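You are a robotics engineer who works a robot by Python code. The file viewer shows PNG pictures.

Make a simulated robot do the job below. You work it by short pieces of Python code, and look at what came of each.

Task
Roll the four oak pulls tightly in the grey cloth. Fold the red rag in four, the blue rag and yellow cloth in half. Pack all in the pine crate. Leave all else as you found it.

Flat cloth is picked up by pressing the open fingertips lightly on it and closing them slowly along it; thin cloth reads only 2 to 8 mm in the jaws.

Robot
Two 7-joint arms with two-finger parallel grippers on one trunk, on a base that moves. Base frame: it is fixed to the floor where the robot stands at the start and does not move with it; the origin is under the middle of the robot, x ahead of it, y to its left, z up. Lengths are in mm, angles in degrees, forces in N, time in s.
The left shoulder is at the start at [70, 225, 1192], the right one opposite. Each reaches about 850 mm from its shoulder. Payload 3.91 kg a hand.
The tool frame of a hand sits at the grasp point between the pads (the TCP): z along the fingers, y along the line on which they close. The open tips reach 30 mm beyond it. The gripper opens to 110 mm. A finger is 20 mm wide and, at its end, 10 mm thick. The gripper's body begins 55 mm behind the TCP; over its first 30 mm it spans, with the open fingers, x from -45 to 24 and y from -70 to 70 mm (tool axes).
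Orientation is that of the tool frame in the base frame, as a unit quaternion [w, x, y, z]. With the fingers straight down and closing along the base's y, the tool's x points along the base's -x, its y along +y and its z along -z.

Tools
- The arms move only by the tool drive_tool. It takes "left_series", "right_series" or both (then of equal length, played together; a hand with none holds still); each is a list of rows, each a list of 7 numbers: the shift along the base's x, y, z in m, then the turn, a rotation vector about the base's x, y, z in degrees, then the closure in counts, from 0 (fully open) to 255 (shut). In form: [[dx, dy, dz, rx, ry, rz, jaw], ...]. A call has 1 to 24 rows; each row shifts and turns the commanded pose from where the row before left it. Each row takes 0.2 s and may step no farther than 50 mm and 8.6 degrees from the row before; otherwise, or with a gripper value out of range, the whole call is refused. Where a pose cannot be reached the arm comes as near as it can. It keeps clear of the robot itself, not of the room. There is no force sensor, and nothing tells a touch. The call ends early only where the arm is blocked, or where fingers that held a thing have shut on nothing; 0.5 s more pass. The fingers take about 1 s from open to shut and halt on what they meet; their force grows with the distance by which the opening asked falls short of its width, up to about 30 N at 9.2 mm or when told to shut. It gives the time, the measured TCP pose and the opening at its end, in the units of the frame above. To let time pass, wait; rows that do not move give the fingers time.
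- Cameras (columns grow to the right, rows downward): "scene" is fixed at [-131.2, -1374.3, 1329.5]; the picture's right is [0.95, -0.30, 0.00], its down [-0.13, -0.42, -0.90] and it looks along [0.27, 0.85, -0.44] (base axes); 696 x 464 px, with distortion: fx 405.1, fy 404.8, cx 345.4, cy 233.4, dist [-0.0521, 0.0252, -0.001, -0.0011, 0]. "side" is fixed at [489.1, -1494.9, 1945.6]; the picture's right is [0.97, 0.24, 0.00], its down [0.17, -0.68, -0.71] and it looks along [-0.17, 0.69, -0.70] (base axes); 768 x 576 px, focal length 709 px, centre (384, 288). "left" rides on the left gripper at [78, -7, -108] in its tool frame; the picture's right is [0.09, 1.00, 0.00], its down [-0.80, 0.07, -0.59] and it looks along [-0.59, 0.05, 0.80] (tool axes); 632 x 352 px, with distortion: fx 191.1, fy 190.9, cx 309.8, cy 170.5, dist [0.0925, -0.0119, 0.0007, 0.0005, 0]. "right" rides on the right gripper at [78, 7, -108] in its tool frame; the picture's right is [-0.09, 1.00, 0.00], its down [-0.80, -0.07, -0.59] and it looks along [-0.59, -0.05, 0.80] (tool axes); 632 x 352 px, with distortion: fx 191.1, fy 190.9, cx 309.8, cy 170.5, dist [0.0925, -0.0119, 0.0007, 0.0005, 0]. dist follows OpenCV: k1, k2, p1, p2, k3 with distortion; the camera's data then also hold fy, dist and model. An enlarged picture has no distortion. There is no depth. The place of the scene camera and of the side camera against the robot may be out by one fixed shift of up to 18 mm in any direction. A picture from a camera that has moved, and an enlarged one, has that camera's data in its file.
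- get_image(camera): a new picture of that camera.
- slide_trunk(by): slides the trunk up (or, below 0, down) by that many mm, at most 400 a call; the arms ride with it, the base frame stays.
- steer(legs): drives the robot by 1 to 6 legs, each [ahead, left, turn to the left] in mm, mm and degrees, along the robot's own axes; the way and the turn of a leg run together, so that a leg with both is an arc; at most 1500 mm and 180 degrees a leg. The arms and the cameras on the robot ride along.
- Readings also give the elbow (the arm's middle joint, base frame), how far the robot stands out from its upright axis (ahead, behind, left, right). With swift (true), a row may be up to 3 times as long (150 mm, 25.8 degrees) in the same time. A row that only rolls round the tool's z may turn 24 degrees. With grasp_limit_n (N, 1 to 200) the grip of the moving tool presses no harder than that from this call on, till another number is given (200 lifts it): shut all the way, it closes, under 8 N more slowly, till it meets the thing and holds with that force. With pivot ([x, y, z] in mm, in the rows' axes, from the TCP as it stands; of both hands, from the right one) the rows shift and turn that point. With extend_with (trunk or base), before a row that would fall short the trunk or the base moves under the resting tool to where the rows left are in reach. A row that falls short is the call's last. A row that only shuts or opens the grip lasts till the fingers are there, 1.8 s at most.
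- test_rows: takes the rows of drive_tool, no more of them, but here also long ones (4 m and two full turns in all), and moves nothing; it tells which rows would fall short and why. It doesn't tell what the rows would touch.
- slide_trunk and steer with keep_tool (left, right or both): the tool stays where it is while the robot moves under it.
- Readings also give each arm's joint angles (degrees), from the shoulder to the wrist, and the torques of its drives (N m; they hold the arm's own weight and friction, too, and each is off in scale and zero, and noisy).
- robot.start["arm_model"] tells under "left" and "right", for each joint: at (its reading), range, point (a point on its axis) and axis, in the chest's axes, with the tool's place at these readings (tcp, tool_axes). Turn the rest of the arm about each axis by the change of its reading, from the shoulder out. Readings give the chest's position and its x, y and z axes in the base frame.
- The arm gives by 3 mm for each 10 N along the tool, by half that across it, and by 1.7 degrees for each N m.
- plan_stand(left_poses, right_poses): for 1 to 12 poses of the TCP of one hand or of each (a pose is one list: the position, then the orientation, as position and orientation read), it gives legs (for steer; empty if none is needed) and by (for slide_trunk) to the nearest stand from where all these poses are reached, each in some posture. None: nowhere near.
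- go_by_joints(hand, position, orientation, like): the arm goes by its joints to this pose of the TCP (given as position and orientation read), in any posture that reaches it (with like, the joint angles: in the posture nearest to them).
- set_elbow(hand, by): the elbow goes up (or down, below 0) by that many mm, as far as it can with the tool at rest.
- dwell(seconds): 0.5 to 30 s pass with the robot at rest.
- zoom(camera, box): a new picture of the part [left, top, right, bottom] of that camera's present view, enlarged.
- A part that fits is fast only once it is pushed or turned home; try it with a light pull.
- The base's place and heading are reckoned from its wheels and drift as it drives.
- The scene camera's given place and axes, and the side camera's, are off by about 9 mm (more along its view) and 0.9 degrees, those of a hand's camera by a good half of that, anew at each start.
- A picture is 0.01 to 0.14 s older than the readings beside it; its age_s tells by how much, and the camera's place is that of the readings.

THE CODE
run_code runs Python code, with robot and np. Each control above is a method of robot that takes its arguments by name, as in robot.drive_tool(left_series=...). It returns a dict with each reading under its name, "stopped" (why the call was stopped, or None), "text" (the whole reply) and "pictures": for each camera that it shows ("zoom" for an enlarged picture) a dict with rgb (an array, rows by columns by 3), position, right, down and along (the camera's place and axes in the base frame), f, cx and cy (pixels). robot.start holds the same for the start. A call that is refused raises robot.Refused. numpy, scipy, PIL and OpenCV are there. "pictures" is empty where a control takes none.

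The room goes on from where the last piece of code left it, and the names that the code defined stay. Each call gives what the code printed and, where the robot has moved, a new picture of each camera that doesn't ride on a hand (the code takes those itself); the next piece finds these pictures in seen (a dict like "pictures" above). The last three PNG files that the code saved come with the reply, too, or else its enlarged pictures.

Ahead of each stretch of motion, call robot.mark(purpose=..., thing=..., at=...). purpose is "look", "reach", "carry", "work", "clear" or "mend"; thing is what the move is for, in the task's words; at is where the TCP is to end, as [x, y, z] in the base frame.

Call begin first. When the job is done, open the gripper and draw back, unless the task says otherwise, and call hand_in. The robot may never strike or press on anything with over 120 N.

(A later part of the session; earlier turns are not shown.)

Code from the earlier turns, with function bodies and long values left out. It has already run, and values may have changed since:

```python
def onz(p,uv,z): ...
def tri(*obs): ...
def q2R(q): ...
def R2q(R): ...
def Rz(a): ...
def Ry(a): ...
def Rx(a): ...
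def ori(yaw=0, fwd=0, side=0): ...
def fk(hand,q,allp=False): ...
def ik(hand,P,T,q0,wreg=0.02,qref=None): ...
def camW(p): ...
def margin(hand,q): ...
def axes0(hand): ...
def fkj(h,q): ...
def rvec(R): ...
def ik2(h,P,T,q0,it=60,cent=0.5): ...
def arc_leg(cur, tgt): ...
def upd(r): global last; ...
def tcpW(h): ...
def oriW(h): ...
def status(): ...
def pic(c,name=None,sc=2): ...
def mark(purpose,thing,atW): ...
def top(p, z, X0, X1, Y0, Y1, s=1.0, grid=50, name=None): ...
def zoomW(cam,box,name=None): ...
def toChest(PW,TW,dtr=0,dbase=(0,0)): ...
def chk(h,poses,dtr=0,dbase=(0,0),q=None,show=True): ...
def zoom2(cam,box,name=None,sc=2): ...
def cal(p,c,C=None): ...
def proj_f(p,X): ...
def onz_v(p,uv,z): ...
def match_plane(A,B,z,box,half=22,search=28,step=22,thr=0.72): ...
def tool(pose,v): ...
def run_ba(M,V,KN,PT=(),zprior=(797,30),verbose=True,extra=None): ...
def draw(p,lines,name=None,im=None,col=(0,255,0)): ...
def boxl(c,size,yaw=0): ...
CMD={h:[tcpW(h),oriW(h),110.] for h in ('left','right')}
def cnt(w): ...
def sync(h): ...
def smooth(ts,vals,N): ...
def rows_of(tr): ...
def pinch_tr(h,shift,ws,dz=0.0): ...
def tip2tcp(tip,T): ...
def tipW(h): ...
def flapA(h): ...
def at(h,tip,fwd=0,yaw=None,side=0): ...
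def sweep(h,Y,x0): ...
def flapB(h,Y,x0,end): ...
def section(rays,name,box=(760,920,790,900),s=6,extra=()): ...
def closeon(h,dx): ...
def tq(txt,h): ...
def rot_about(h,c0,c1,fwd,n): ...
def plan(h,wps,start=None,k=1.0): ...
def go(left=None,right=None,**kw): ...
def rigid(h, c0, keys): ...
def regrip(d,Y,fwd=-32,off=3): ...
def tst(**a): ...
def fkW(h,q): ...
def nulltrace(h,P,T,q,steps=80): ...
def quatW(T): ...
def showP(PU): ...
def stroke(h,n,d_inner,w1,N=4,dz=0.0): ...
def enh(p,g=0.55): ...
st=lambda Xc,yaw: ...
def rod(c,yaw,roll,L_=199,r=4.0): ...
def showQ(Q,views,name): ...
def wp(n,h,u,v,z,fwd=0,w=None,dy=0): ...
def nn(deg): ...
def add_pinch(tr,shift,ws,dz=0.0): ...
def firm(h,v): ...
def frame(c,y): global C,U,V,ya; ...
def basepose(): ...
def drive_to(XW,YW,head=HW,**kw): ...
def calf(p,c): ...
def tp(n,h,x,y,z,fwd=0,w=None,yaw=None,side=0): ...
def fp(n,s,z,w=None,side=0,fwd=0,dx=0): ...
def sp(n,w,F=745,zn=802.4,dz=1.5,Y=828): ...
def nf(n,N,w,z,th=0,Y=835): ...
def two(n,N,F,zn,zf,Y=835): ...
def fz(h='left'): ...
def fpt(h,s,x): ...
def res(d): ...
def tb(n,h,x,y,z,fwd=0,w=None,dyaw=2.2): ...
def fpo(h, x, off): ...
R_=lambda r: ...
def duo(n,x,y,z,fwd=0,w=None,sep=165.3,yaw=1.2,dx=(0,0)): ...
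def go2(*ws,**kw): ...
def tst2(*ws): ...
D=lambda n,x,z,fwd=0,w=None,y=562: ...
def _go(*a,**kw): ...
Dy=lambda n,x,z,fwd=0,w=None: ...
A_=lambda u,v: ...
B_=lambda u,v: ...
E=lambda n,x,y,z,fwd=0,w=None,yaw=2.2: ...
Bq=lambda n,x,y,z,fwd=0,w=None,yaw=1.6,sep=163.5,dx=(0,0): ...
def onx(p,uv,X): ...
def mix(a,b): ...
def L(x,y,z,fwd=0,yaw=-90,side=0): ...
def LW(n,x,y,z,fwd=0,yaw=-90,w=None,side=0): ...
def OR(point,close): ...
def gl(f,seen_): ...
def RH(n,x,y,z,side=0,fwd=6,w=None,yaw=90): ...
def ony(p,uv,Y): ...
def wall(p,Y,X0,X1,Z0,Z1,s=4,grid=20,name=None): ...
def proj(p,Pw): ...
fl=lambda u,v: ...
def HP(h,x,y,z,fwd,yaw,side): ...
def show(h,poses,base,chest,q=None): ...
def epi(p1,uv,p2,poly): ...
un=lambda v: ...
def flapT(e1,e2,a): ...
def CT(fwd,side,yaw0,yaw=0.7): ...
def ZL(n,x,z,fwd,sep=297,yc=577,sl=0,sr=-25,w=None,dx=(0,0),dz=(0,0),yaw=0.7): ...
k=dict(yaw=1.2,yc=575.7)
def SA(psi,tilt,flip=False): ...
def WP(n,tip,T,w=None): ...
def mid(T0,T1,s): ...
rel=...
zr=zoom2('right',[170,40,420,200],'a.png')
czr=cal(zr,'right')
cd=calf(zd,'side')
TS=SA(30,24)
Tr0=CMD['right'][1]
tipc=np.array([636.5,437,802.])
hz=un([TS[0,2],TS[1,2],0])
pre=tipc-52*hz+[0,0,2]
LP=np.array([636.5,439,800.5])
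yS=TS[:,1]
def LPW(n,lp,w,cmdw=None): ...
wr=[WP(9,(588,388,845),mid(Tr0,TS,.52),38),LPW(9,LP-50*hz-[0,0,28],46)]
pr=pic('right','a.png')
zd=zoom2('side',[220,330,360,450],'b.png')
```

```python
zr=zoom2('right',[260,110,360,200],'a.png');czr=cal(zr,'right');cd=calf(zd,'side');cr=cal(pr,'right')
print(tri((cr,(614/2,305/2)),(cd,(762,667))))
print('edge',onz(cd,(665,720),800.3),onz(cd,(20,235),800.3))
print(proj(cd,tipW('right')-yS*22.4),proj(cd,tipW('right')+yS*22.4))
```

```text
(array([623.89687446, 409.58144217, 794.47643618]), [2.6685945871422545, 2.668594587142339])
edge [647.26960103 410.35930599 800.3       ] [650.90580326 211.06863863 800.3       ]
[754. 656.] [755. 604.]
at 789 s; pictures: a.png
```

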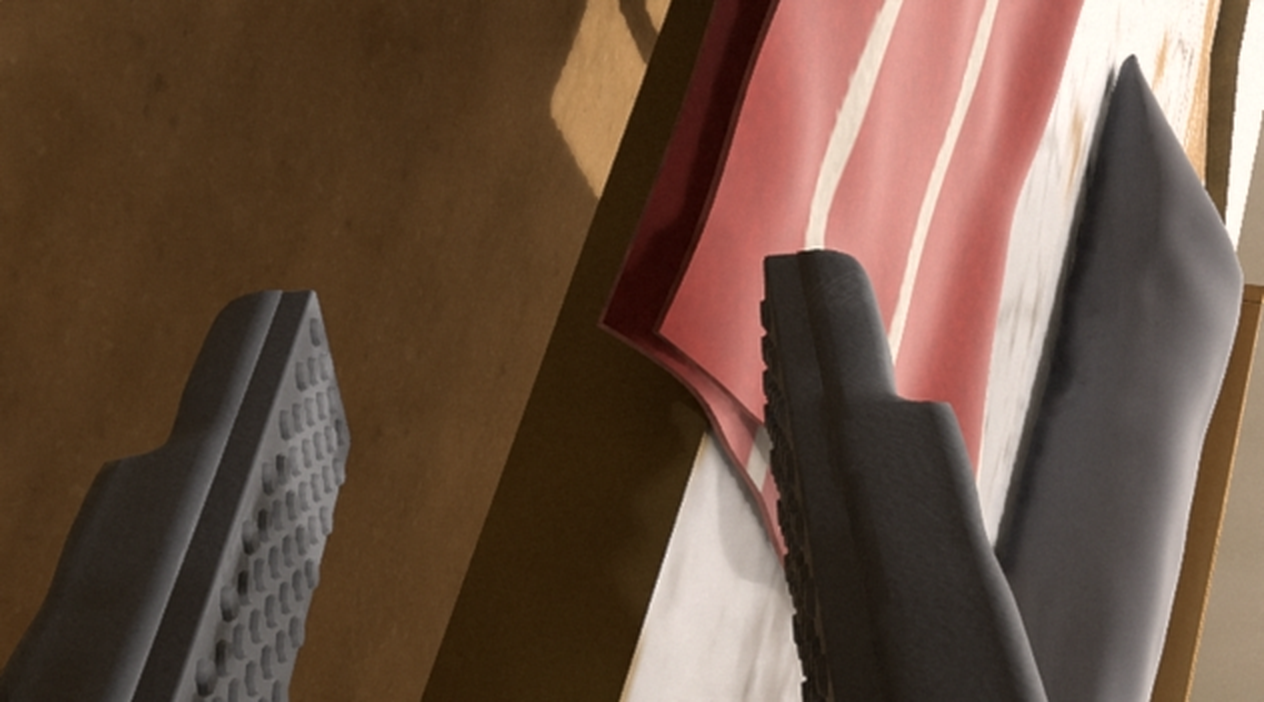

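```python
LP=np.array([635.5,439,801.])
go(right=[LPW(4,LP-[0,0,28],46),LPW(4,LP-[0,0,1],24),LPW(4,LP,2,0),LPW(1,LP,2,0)])
zr=zoom2('right',[240,90,380,200],'a.png');zd=zoom2('side',[220,350,360,470],'b.png')
```

```text
right t 792.3 [623.6 416.6 816. ] off [1.6 0.9 1.9] rot [ 0.5 -0.3 -0.2] w 2.8 q [23, 48, -105, 78, 34, 23, 136] tq [6.58, 5.74, 1.5, 3.24, 0.27, -0.41, 0.02]
at 792 s; pictures: scene, side, a.png, b.png
```

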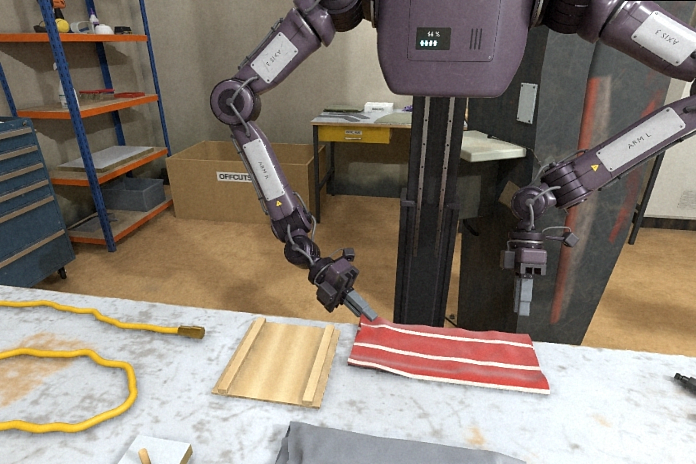

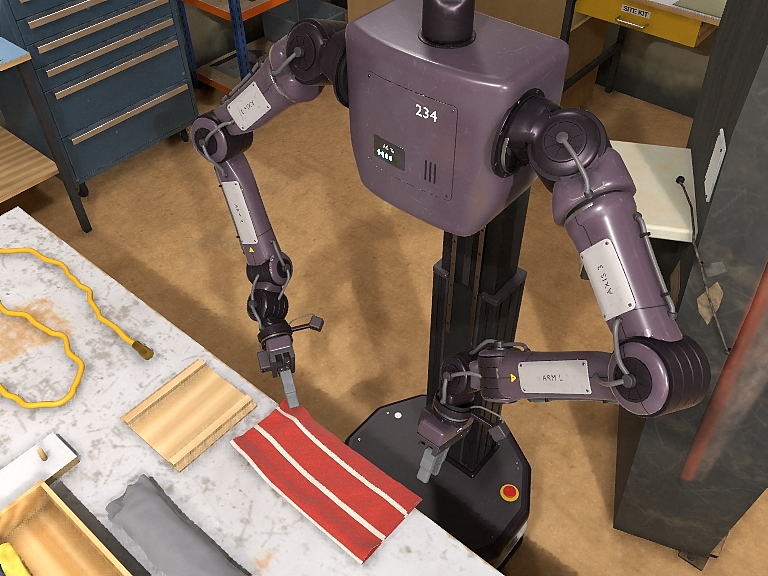

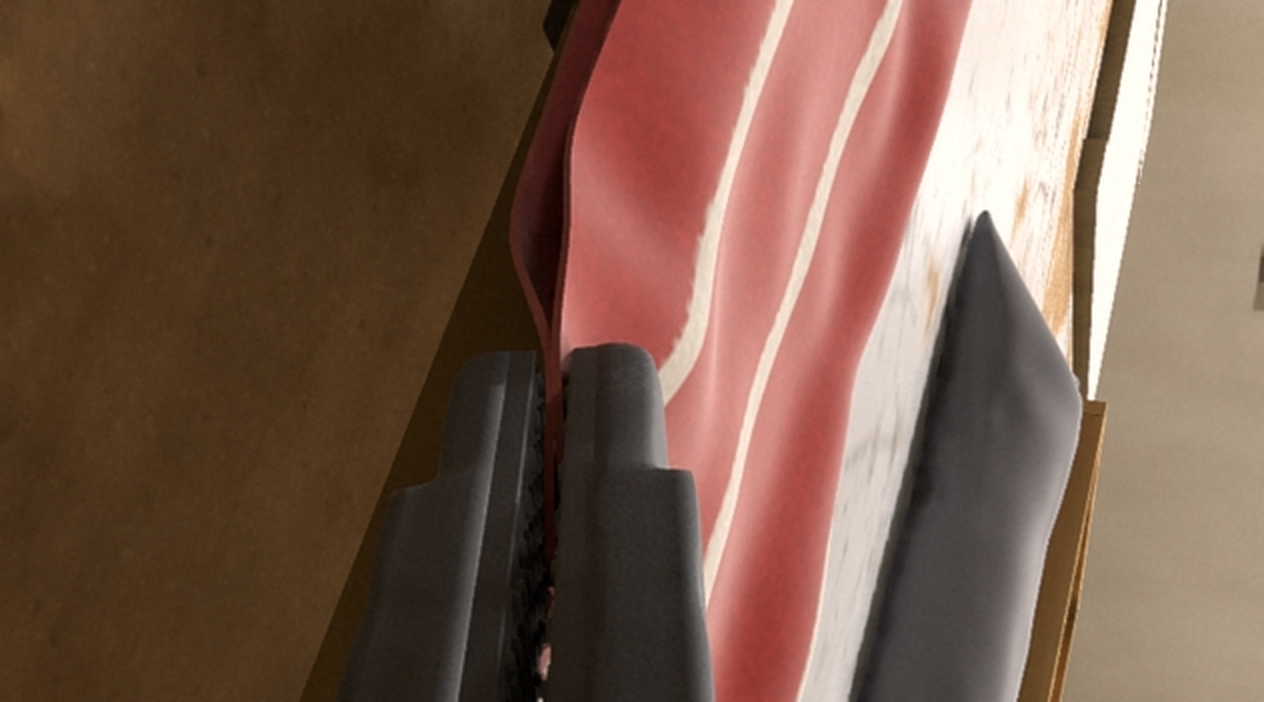

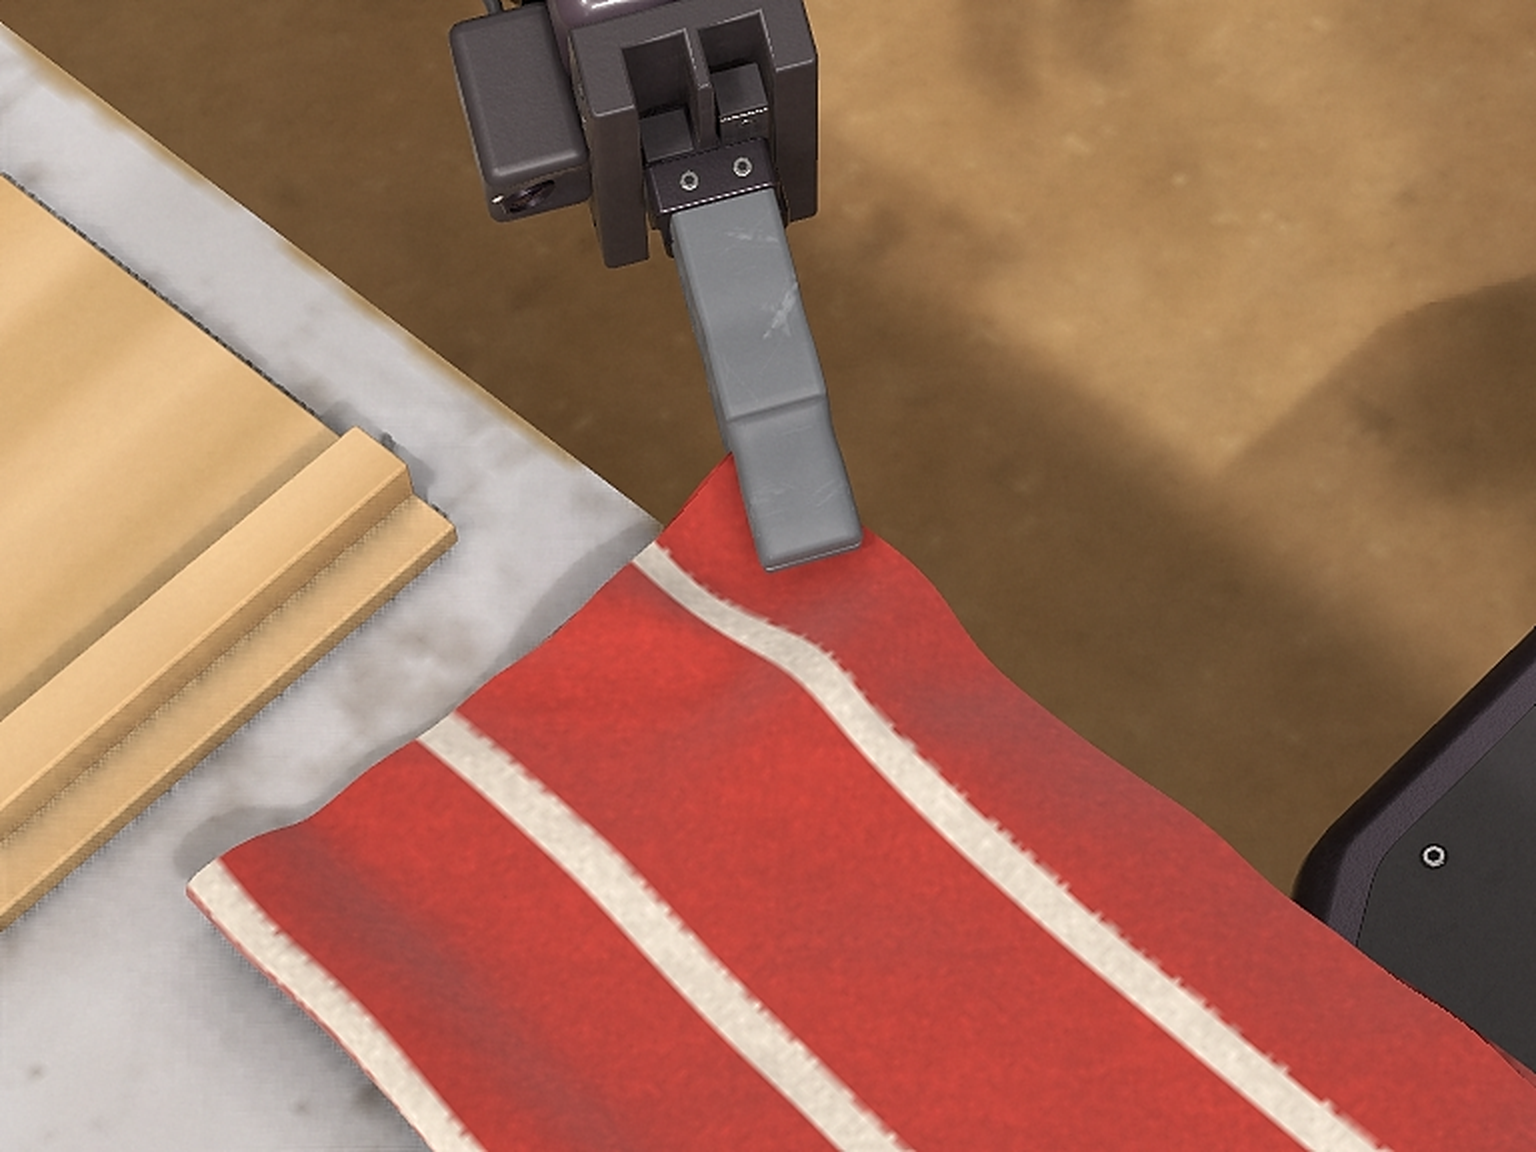

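```python
TF=CT(3,18,90)
wr=[WP(3,(648,452,860),mid(TS,TF,.12)),WP(6,(690,505,1030),mid(TS,TF,.58)),WP(7,(715,505,1195),TF)]
wl=[WP(7,(660,790,980),CT(15,-20,-90),36),WP(9,(712,765,1150),CT(3,-45,-90),50)]
go(left=wl,right=wr,test=True)
```

```text
left rows 20 max step 25.2 mm 3.1 deg
right rows 20 max step 28.6 mm 8.5 deg
  own ik left min margin 18 max err 0.0 [ 64.  82. -66. 115. -61.  32.  37.]
  own ik right min margin 11 max err 0.0 [106.  42. -93. 120. -72.  15.  82.]
every row is in reach
at 792 s; pictures: scene, side
```

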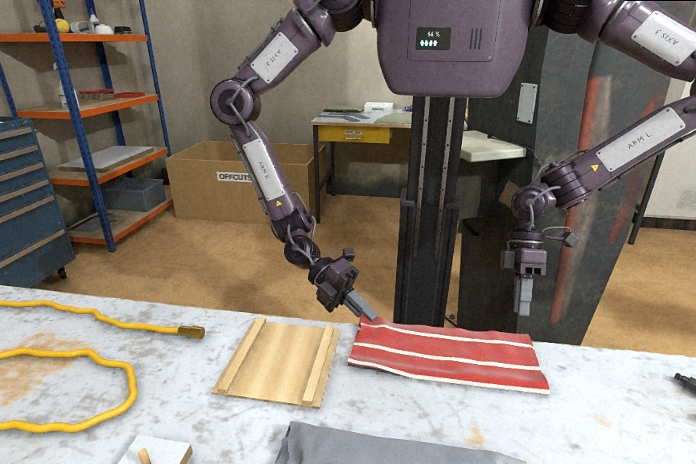

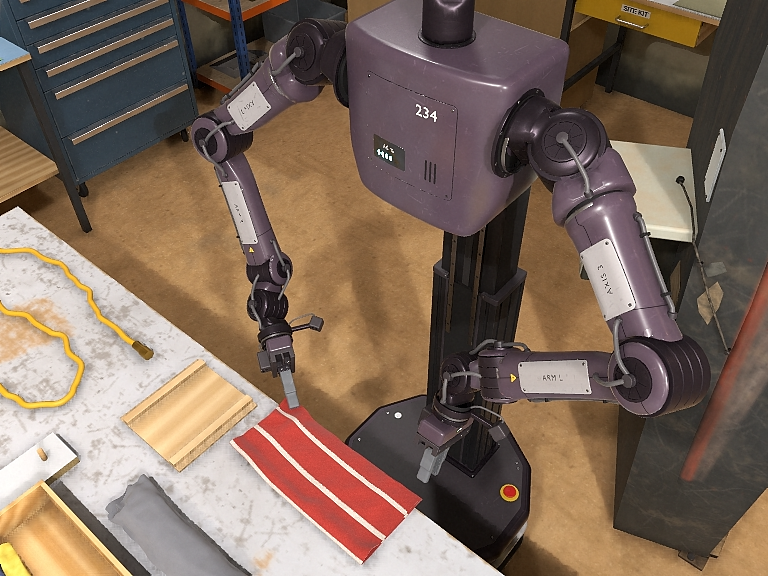

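```python
mark('carry','red rag',(715,500,1222))
go(left=[WP(11,(660,790,980),CT(15,-20,-90),36)],right=[WP(3,(648,452,860),mid(TS,TF,.12)),WP(8,(690,505,1030),mid(TS,TF,.58))])
zd=zoom2('side',[190,310,450,560],'b.png');zs=zoom2('scene',[320,190,600,410],'a.png')
```

```text
left t 795.2 [ 652.9  800.1 1007.3] off [ 0.4 -0.   0.1] rot [ 0.2  0.2 -0.1] w 35.2 q [71, 85, -106, 126, -38, -12, 26] tq [7.86, 3.65, 7.95, 2.22, 0.73, 0.19, -0.02]
right t 795.2 [ 690.3  484.8 1051.8] off [ 1.4 -0.1 -0.5] rot [ 0.1 -0.  -0.1] w 2.8 q [81, 59, -110, 119, -31, 4, 99] tq [15.73, 1.46, 7.16, 4.1, 1.69, 0.53, -0.07]
at 796 s; pictures: scene, side, b.png, a.png
```

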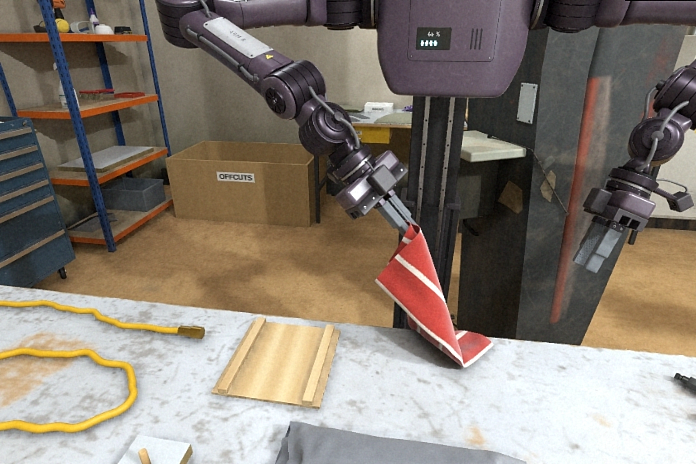

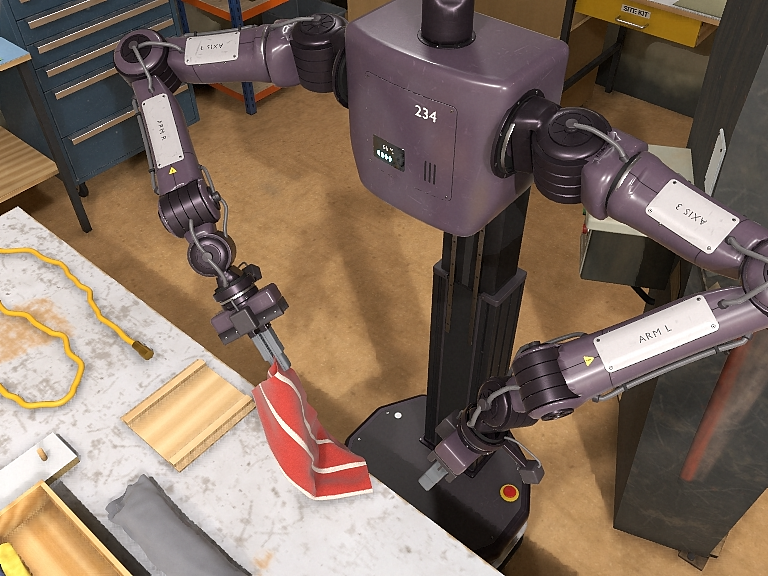

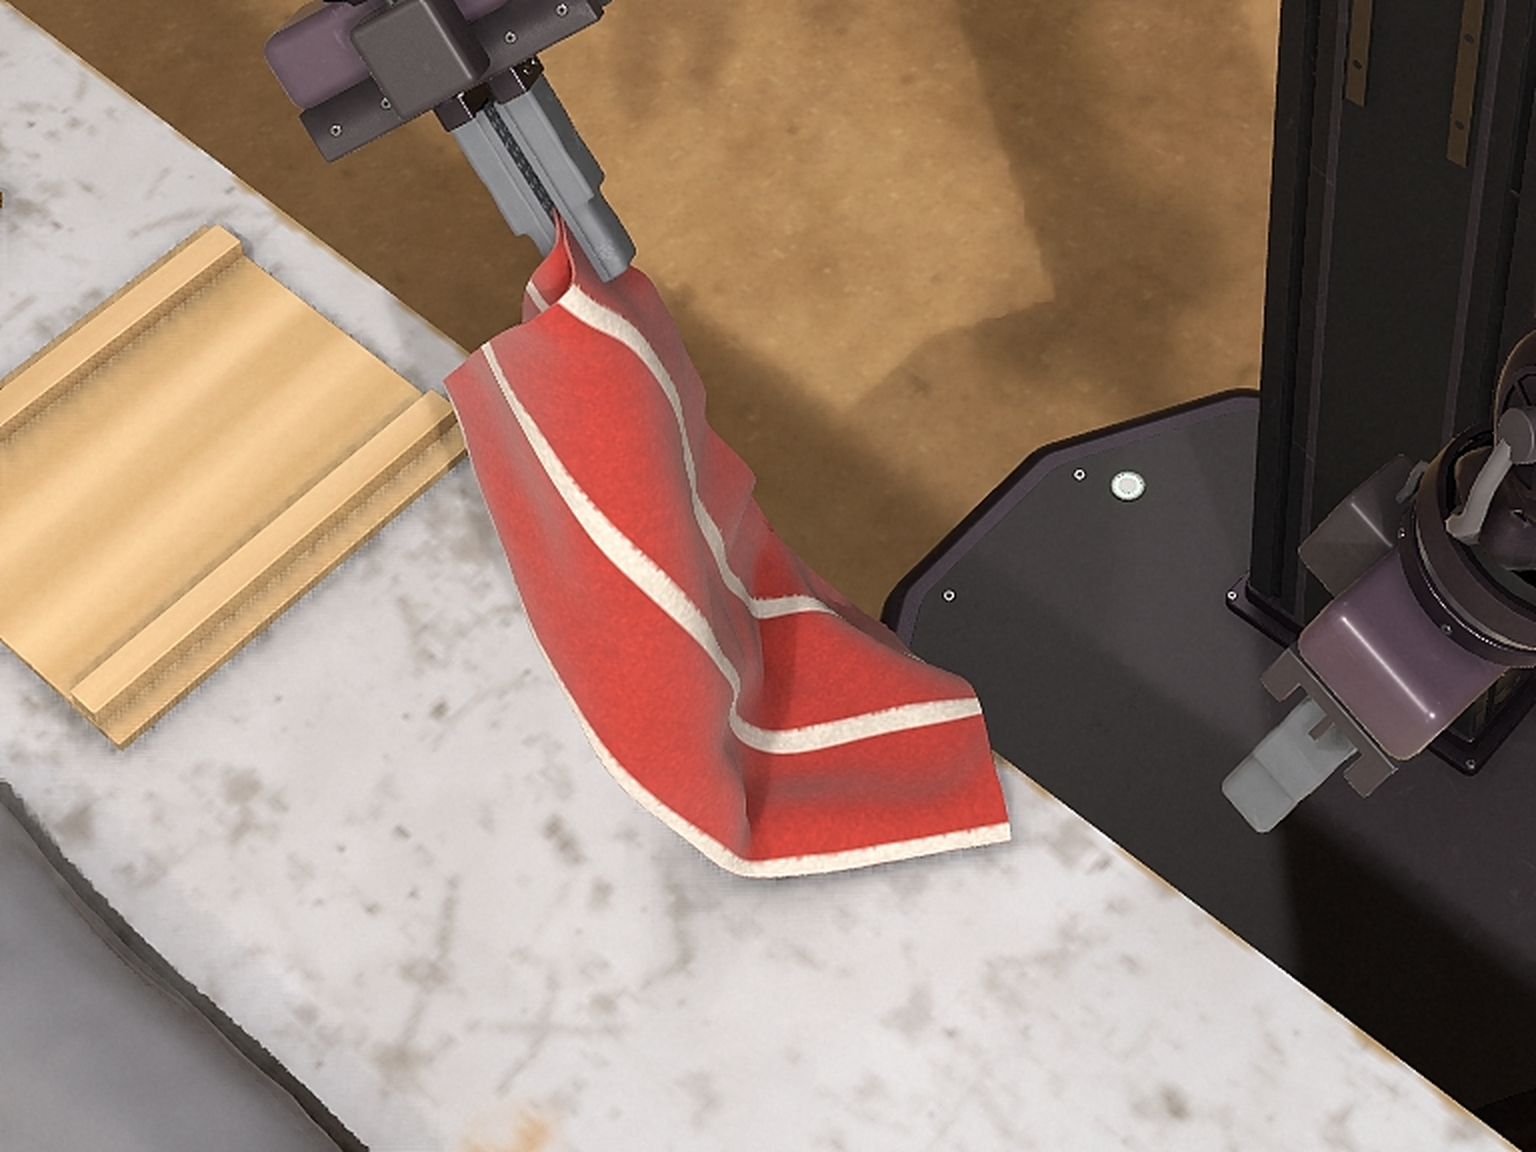

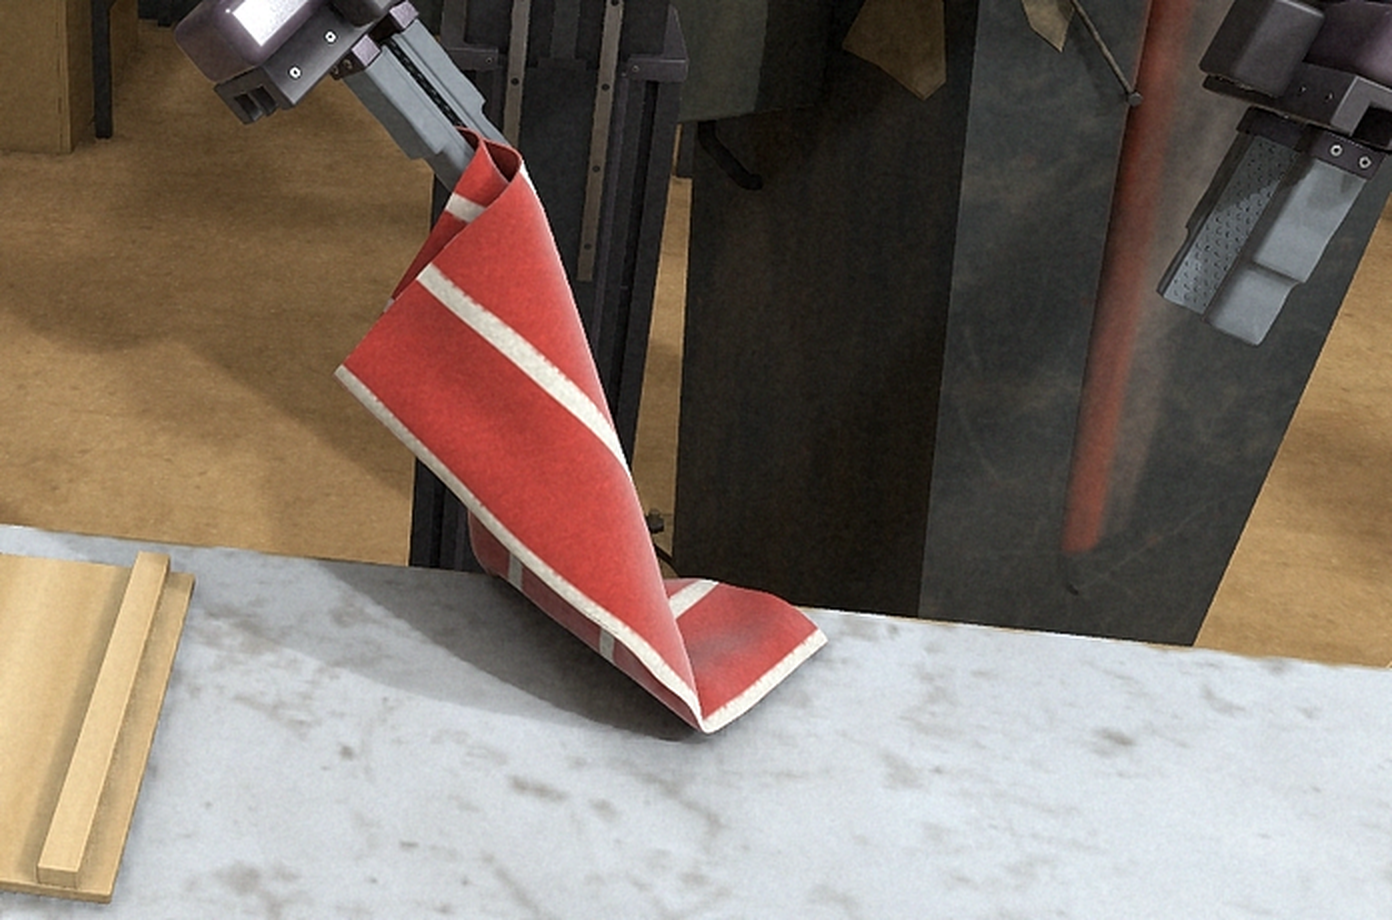

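```python
cd=calf(zd,'side');cs=calf(zs,'scene')
E,r=tri((cd,(444,382)),(cs,(337,372)));S2,r2=tri((cd,(487,345)),(cs,(424,268)));print(E,r,S2,r2,tipW('right'))
print(epi(cd,(490,505),cs,[(337,375),(420,455),(520,555),(620,635),(700,720)]))
print(np.round(oriW('right'),2))
```

```text
[729.31966247 450.74289051 958.7044405 ] [0.14270120457030014, 0.14270120457031452] [ 728.66385956  483.27806768 1008.78344408] [0.52073496855769, 0.5207349685577877] [ 691.37997095  504.91409553 1029.54685488]
(array([744.5, 487.6, 931.9]), 0.28, array([422., 458.]))
[[-0.69 -0.72  0.04]
 [-0.52  0.53  0.67]
 [-0.5   0.45 -0.74]]
at 796 s; pictures: none, as the robot has not moved
```

```python
TF=CT(0,6,90,yaw=60)
wr=[WP(14,(705,515,1185),TF)]
wl=[WP(14,(705,775,1120),CT(3,-45,-90),50)]
go(left=wl,right=wr)
r=upd(robot.dwell(seconds=1.0))
zd=zoom2('side',[170,250,450,540],'b.png');zs=zoom2('scene',[320,110,620,380],'a.png');pl=pic('left','c.png')
```

```text
left t 801.1 [ 704.   796.8 1140.7] off [ 0.4  0.6 -0.5] rot [0.2 0.  0.2] w 51.2 q [82, 85, -92, 115, -54, 32, 35] tq [10.3, 1.38, 10.24, 0.44, 0.9, 0.54, -0.02]
right t 801.1 [ 708.8  512.6 1214.3] off [ 1.1 -0.9 -0.5] rot [ 0.   0.1 -0.2] w 2.8 q [124, 22, -112, 111, -67, 31, 30] tq [20.29, 1.48, 7.04, -4.69, 0.07, 0.27, -0.13]
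at 802 s; pictures: scene, side, b.png, a.png, c.png
```

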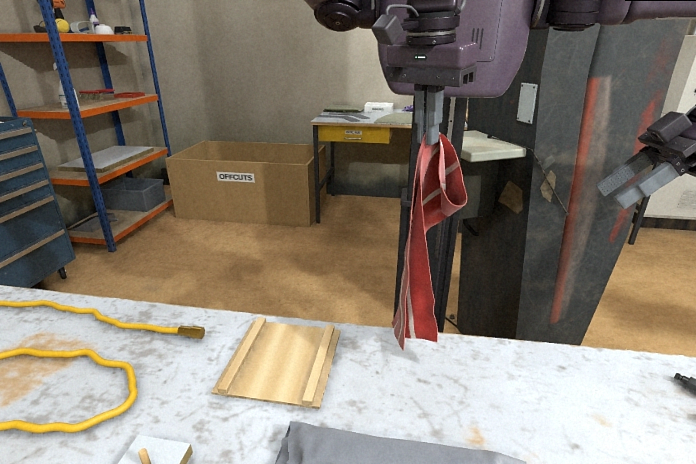

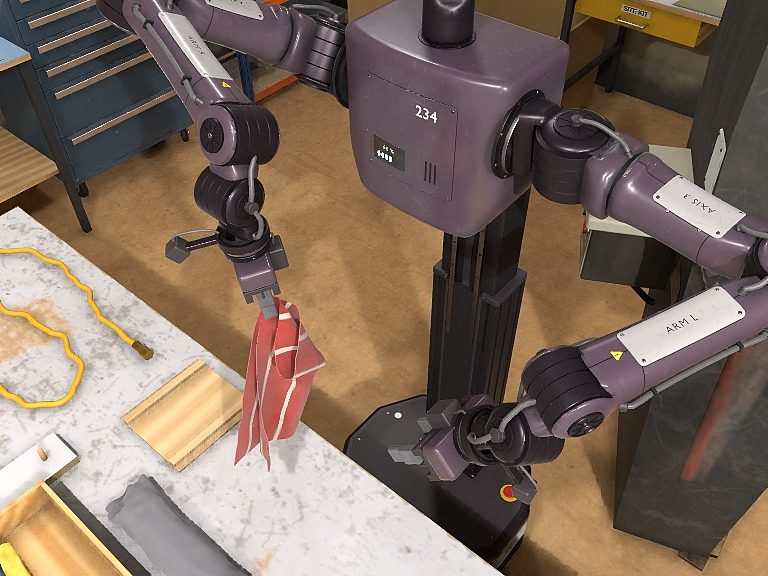

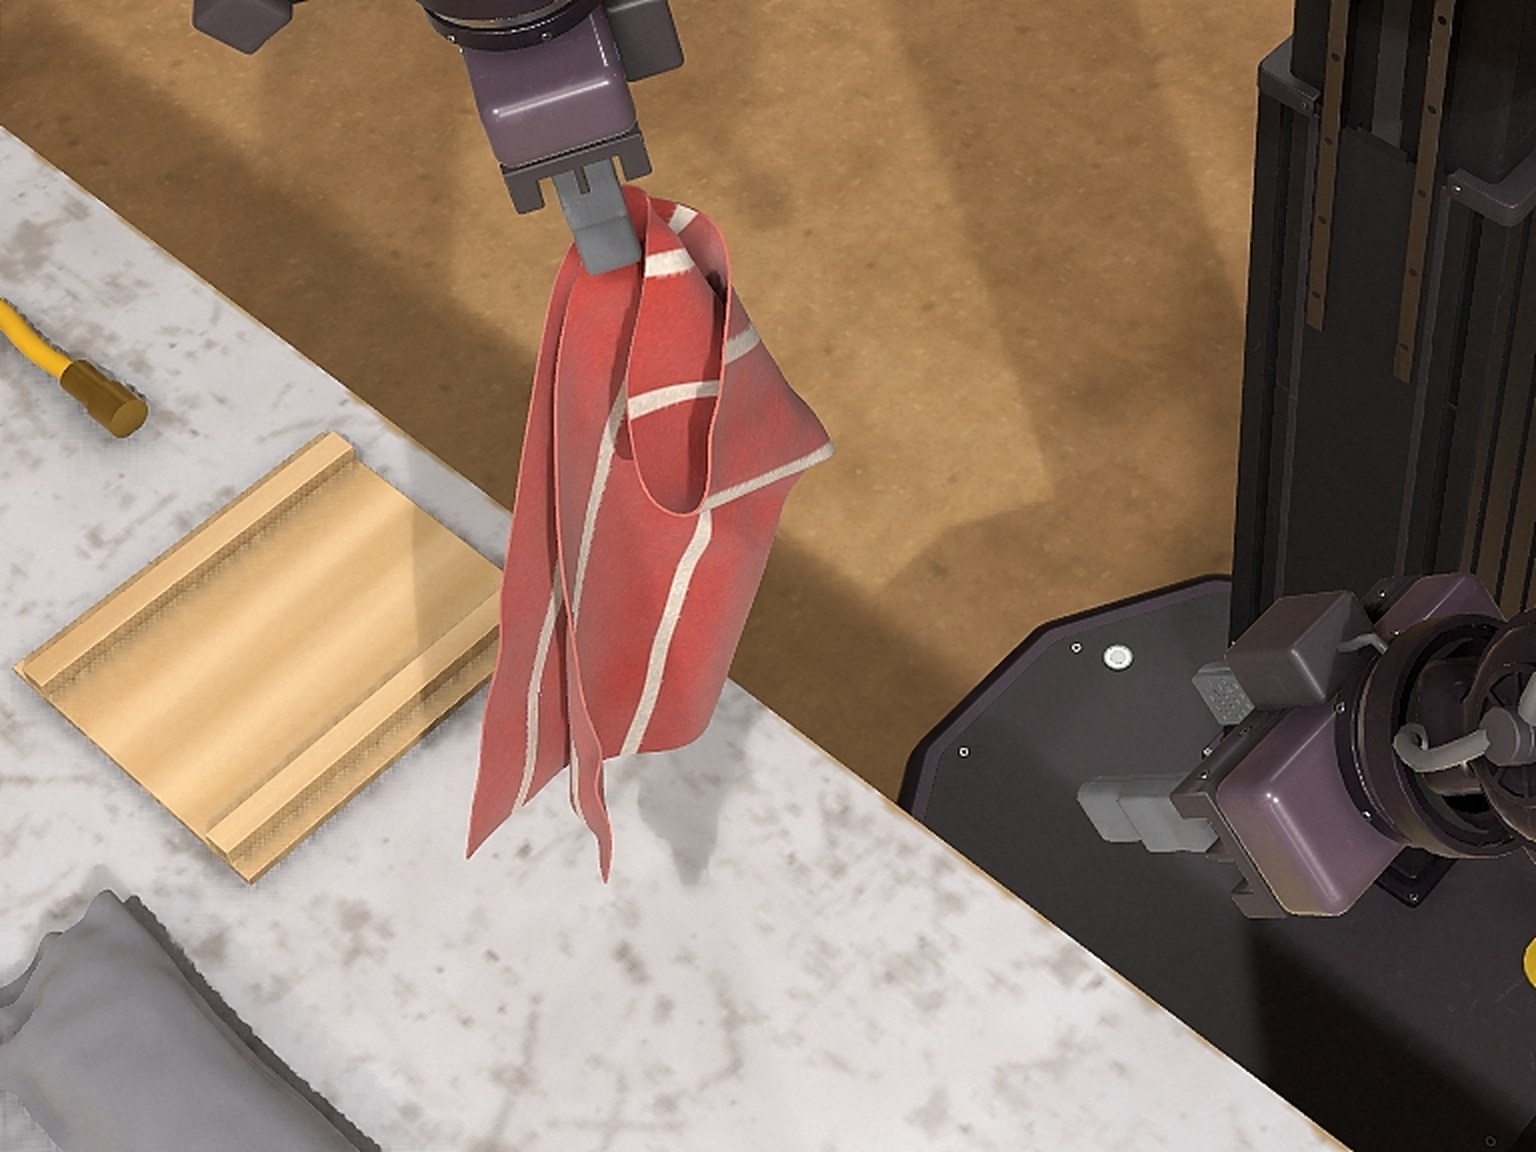

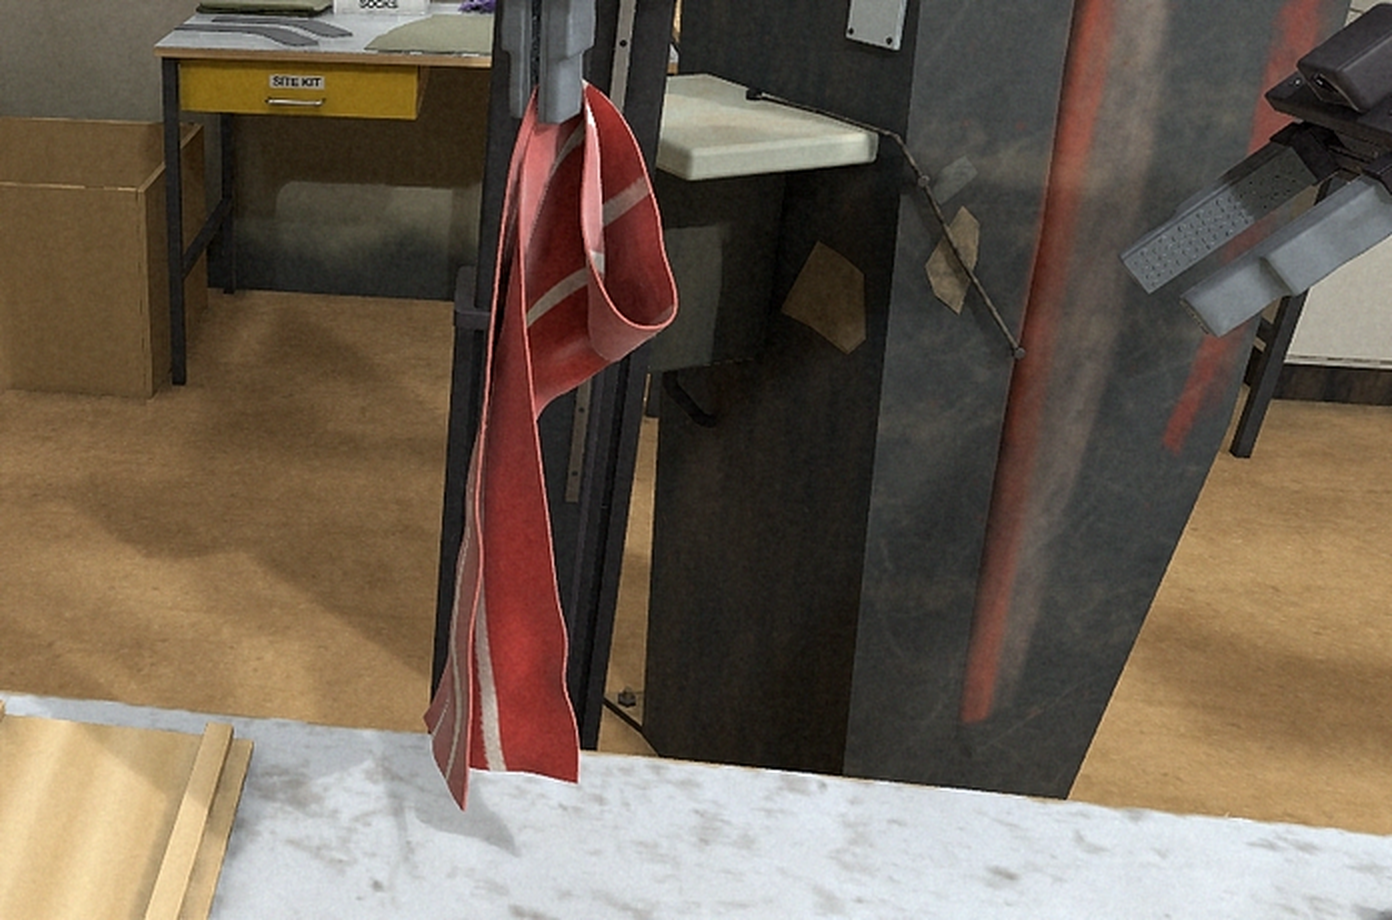

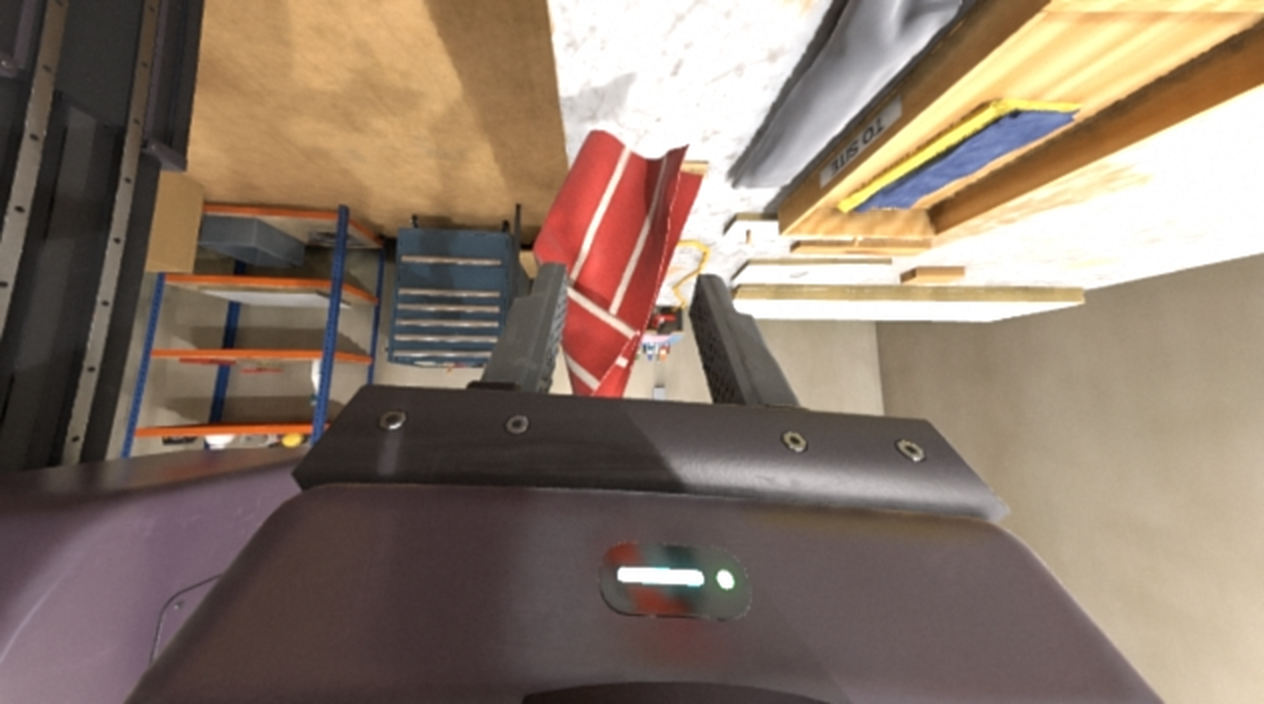

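```python
cd=calf(zd,'side');cs=calf(zs,'scene');cl=cal(pl,'left')
loopS=[(588,85),(625,125),(650,178),(668,260),(677,298),(668,320),(645,327),(620,312),(600,280),(590,255),(587,200),(586,110)]
print('stripe end',tri((cd,(707,505)),(cl,(637/2,335/2))),epi(cd,(707,505),cs,loopS[:7]))
print('kink',tri((cd,(832,450)),(cl,(538/2,268/2))))
for uv in [(726,350),(715,430),(690,515),(660,505),(638,470),(629,410),(645,265)]:
    print(uv,epi(cd,uv,cs,loopS))
print('s2 out',tri((cd,(726,352)),(cs,(648,180))),'s4 in',tri((cd,(629,410)),(cs,(590,255))))
edge=[(530,110),(519,200),(524,300),(538,420),(552,540),(567,650),(577,780)]
for uv in [(570,290),(556,370),(556,500),(570,610),(605,760)]: print('open edge',epi(cd,uv,cs,edge))
print(tipW('right'))
```

```text
stripe end (array([ 731.74076325,  582.10168977, 1109.27929733]), [3.270022227468891, 3.2700222274689885]) (array([ 723.2,  573.8, 1098.9]), 0.02, array([659., 323.]))
kink (array([ 639.46697682,  552.0702091 , 1036.6973557 ]), [1.0026411332951424, 1.0026411332953131])
(726, 350) (array([ 679.5,  542.3, 1125.1]), 0.03, array([589., 232.]))
(715, 430) (array([ 713.4,  572.5, 1132.8]), 0.06, array([664., 242.]))
(690, 515) (array([ 732.8,  575.4, 1103.6]), 0.01, array([666., 321.]))
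(660, 505) (array([ 736.7,  563.3, 1103.2]), 0.01, array([638., 323.]))
(638, 470) (array([ 735.2,  551.4, 1112.8]), 0.02, array([612., 299.]))
(629, 410) (array([ 726.8,  540.5, 1131.2]), 0.04, array([590., 251.]))
(645, 265) (array([ 707.7,  538.9, 1193.1]), 0.12, array([599.,  97.]))
s2 out (array([ 696.86197652,  564.25643523, 1155.38530083]), [0.0679259136435801, 0.06792591364354239]) s4 in (array([ 726.44498319,  540.30640236, 1129.70136915]), [0.7313198386939788, 0.7313198386937289])
open edge (array([ 721.3,  509.6, 1170.3]), 0.06, array([524., 155.]))
open edge (array([ 734.8,  510.7, 1138.1]), 0.13, array([521., 238.]))
open edge (array([ 752.4,  519.8, 1085.1]), 0.06, array([532., 369.]))
open edge (array([ 763.1,  529.7, 1034.5]), 0.21, array([546., 486.]))
open edge (array([772.3, 545.8, 957.2]), 0.13, array([567., 647.]))
[ 705.60342836  514.31003064 1184.57152137]
at 802 s; pictures: none, as the robot has not moved
```

```python
tr0=np.array([705,515,1185.]);dl=85
s0=un([-90,-20,-64]);n0=un([-0.47,0.77,0.42]);n0=un(n0-s0*(n0@s0))
C0=np.array([727.5,564,1115.5])
Rr=Rz(dl);s1=Rr@s0;y1=-(Rr@n0);TE=np.c_[np.cross(y1,s1),y1,s1];C1=tr0+Rr@(C0-tr0)
print(np.round(TE,2),np.round(C1))
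wr=[WP(12,tr0,CT(0,6,90,yaw=60+dl))]
wl=[WP(12,C1-55*s1,TE,52)]
go(left=wl,right=wr,test=True)
chk('left',[(wl[0][1],TE),(tip2tcp(C1+28*s1,TE),TE)])
```

```text
[[-0.57  0.81  0.11]
 [ 0.42  0.4  -0.81]
 [-0.7  -0.42 -0.57]] [ 658.  542. 1116.]
left rows 14 max step 18.8 mm 3.8 deg
right rows 14 max step 0.4 mm 8.2 deg
  own ik left min margin 8 max err 0.0 [ 62.  74. -79. 136. -35.   8.  94.]
  own ik right min margin 17 max err 0.0 [ 129.   13. -117.  108.  -67.   34.  -53.]
every row is in reach
left [ 649.  611. 1164.] err 0 worst 0 margin 8 [ 60.  74. -77. 136. -35.   8.  94.] elbow [158. 510. -48.]
left [ 658.  543. 1117.] err 0 worst 0 margin 17 [ 47.  56. -72. 127. -37.  -5.  88.] elbow [ 206.  466. -120.]
at 802 s; pictures: scene, side
```

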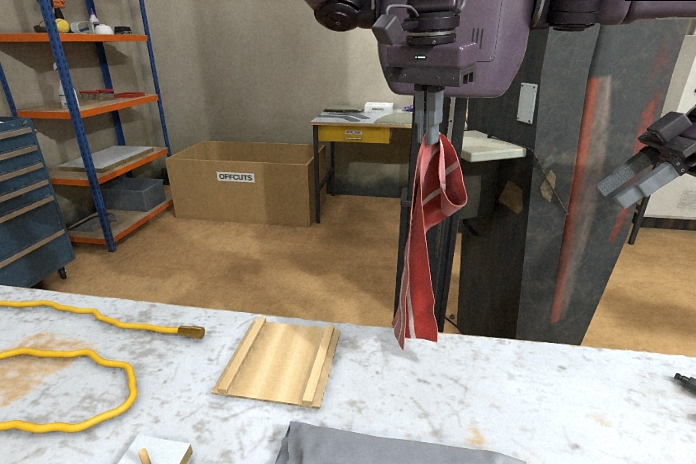

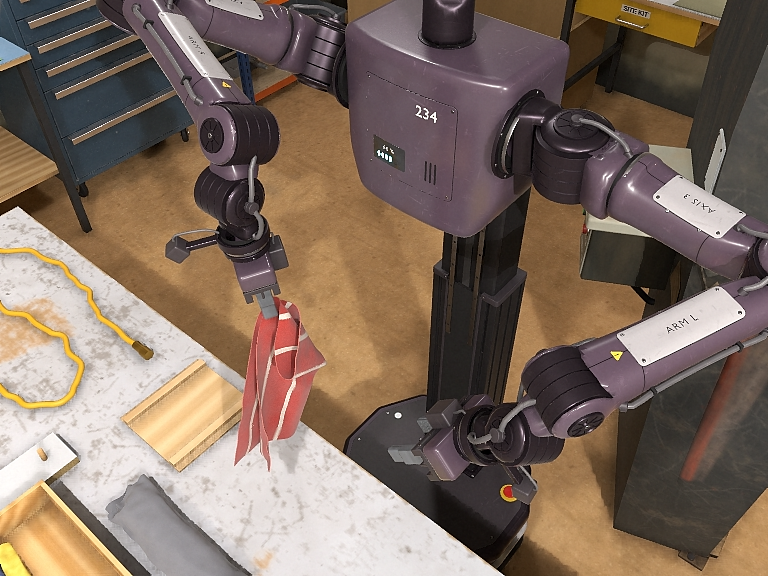

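```python
mark('reach','red rag',tip2tcp(C1+28*s1,TE))
wl=[WP(12,C1-50*s1,TE,54)]
go(left=wl,right=wr)
r=upd(robot.dwell(seconds=1.0))
zd=zoom2('side',[230,260,390,420],'b.png');zs=zoom2('scene',[370,110,550,260],'a.png');pl=pic('left','c.png')
```

```text
left t 805.7 [ 650.3  607.6 1161. ] off [ 0.7  0.8 -0.1] rot [0.2 0.2 0. ] w 54.0 q [76, 74, -95, 136, -30, 8, 95] tq [10.14, 0.78, 8.52, 1.86, 1.5, 0.41, 0.14]
right t 805.7 [ 707.9  517.7 1213.6] off [ 1.1  0.1 -1.2] rot [-0.2 -0.1  0.1] w 2.8 q [134, 10, -122, 110, -59, 37, -49] tq [18.53, 3.09, 5.41, -6.07, -0.19, 0.06, -0.03]
at 807 s; pictures: scene, side, b.png, a.png, c.png
```

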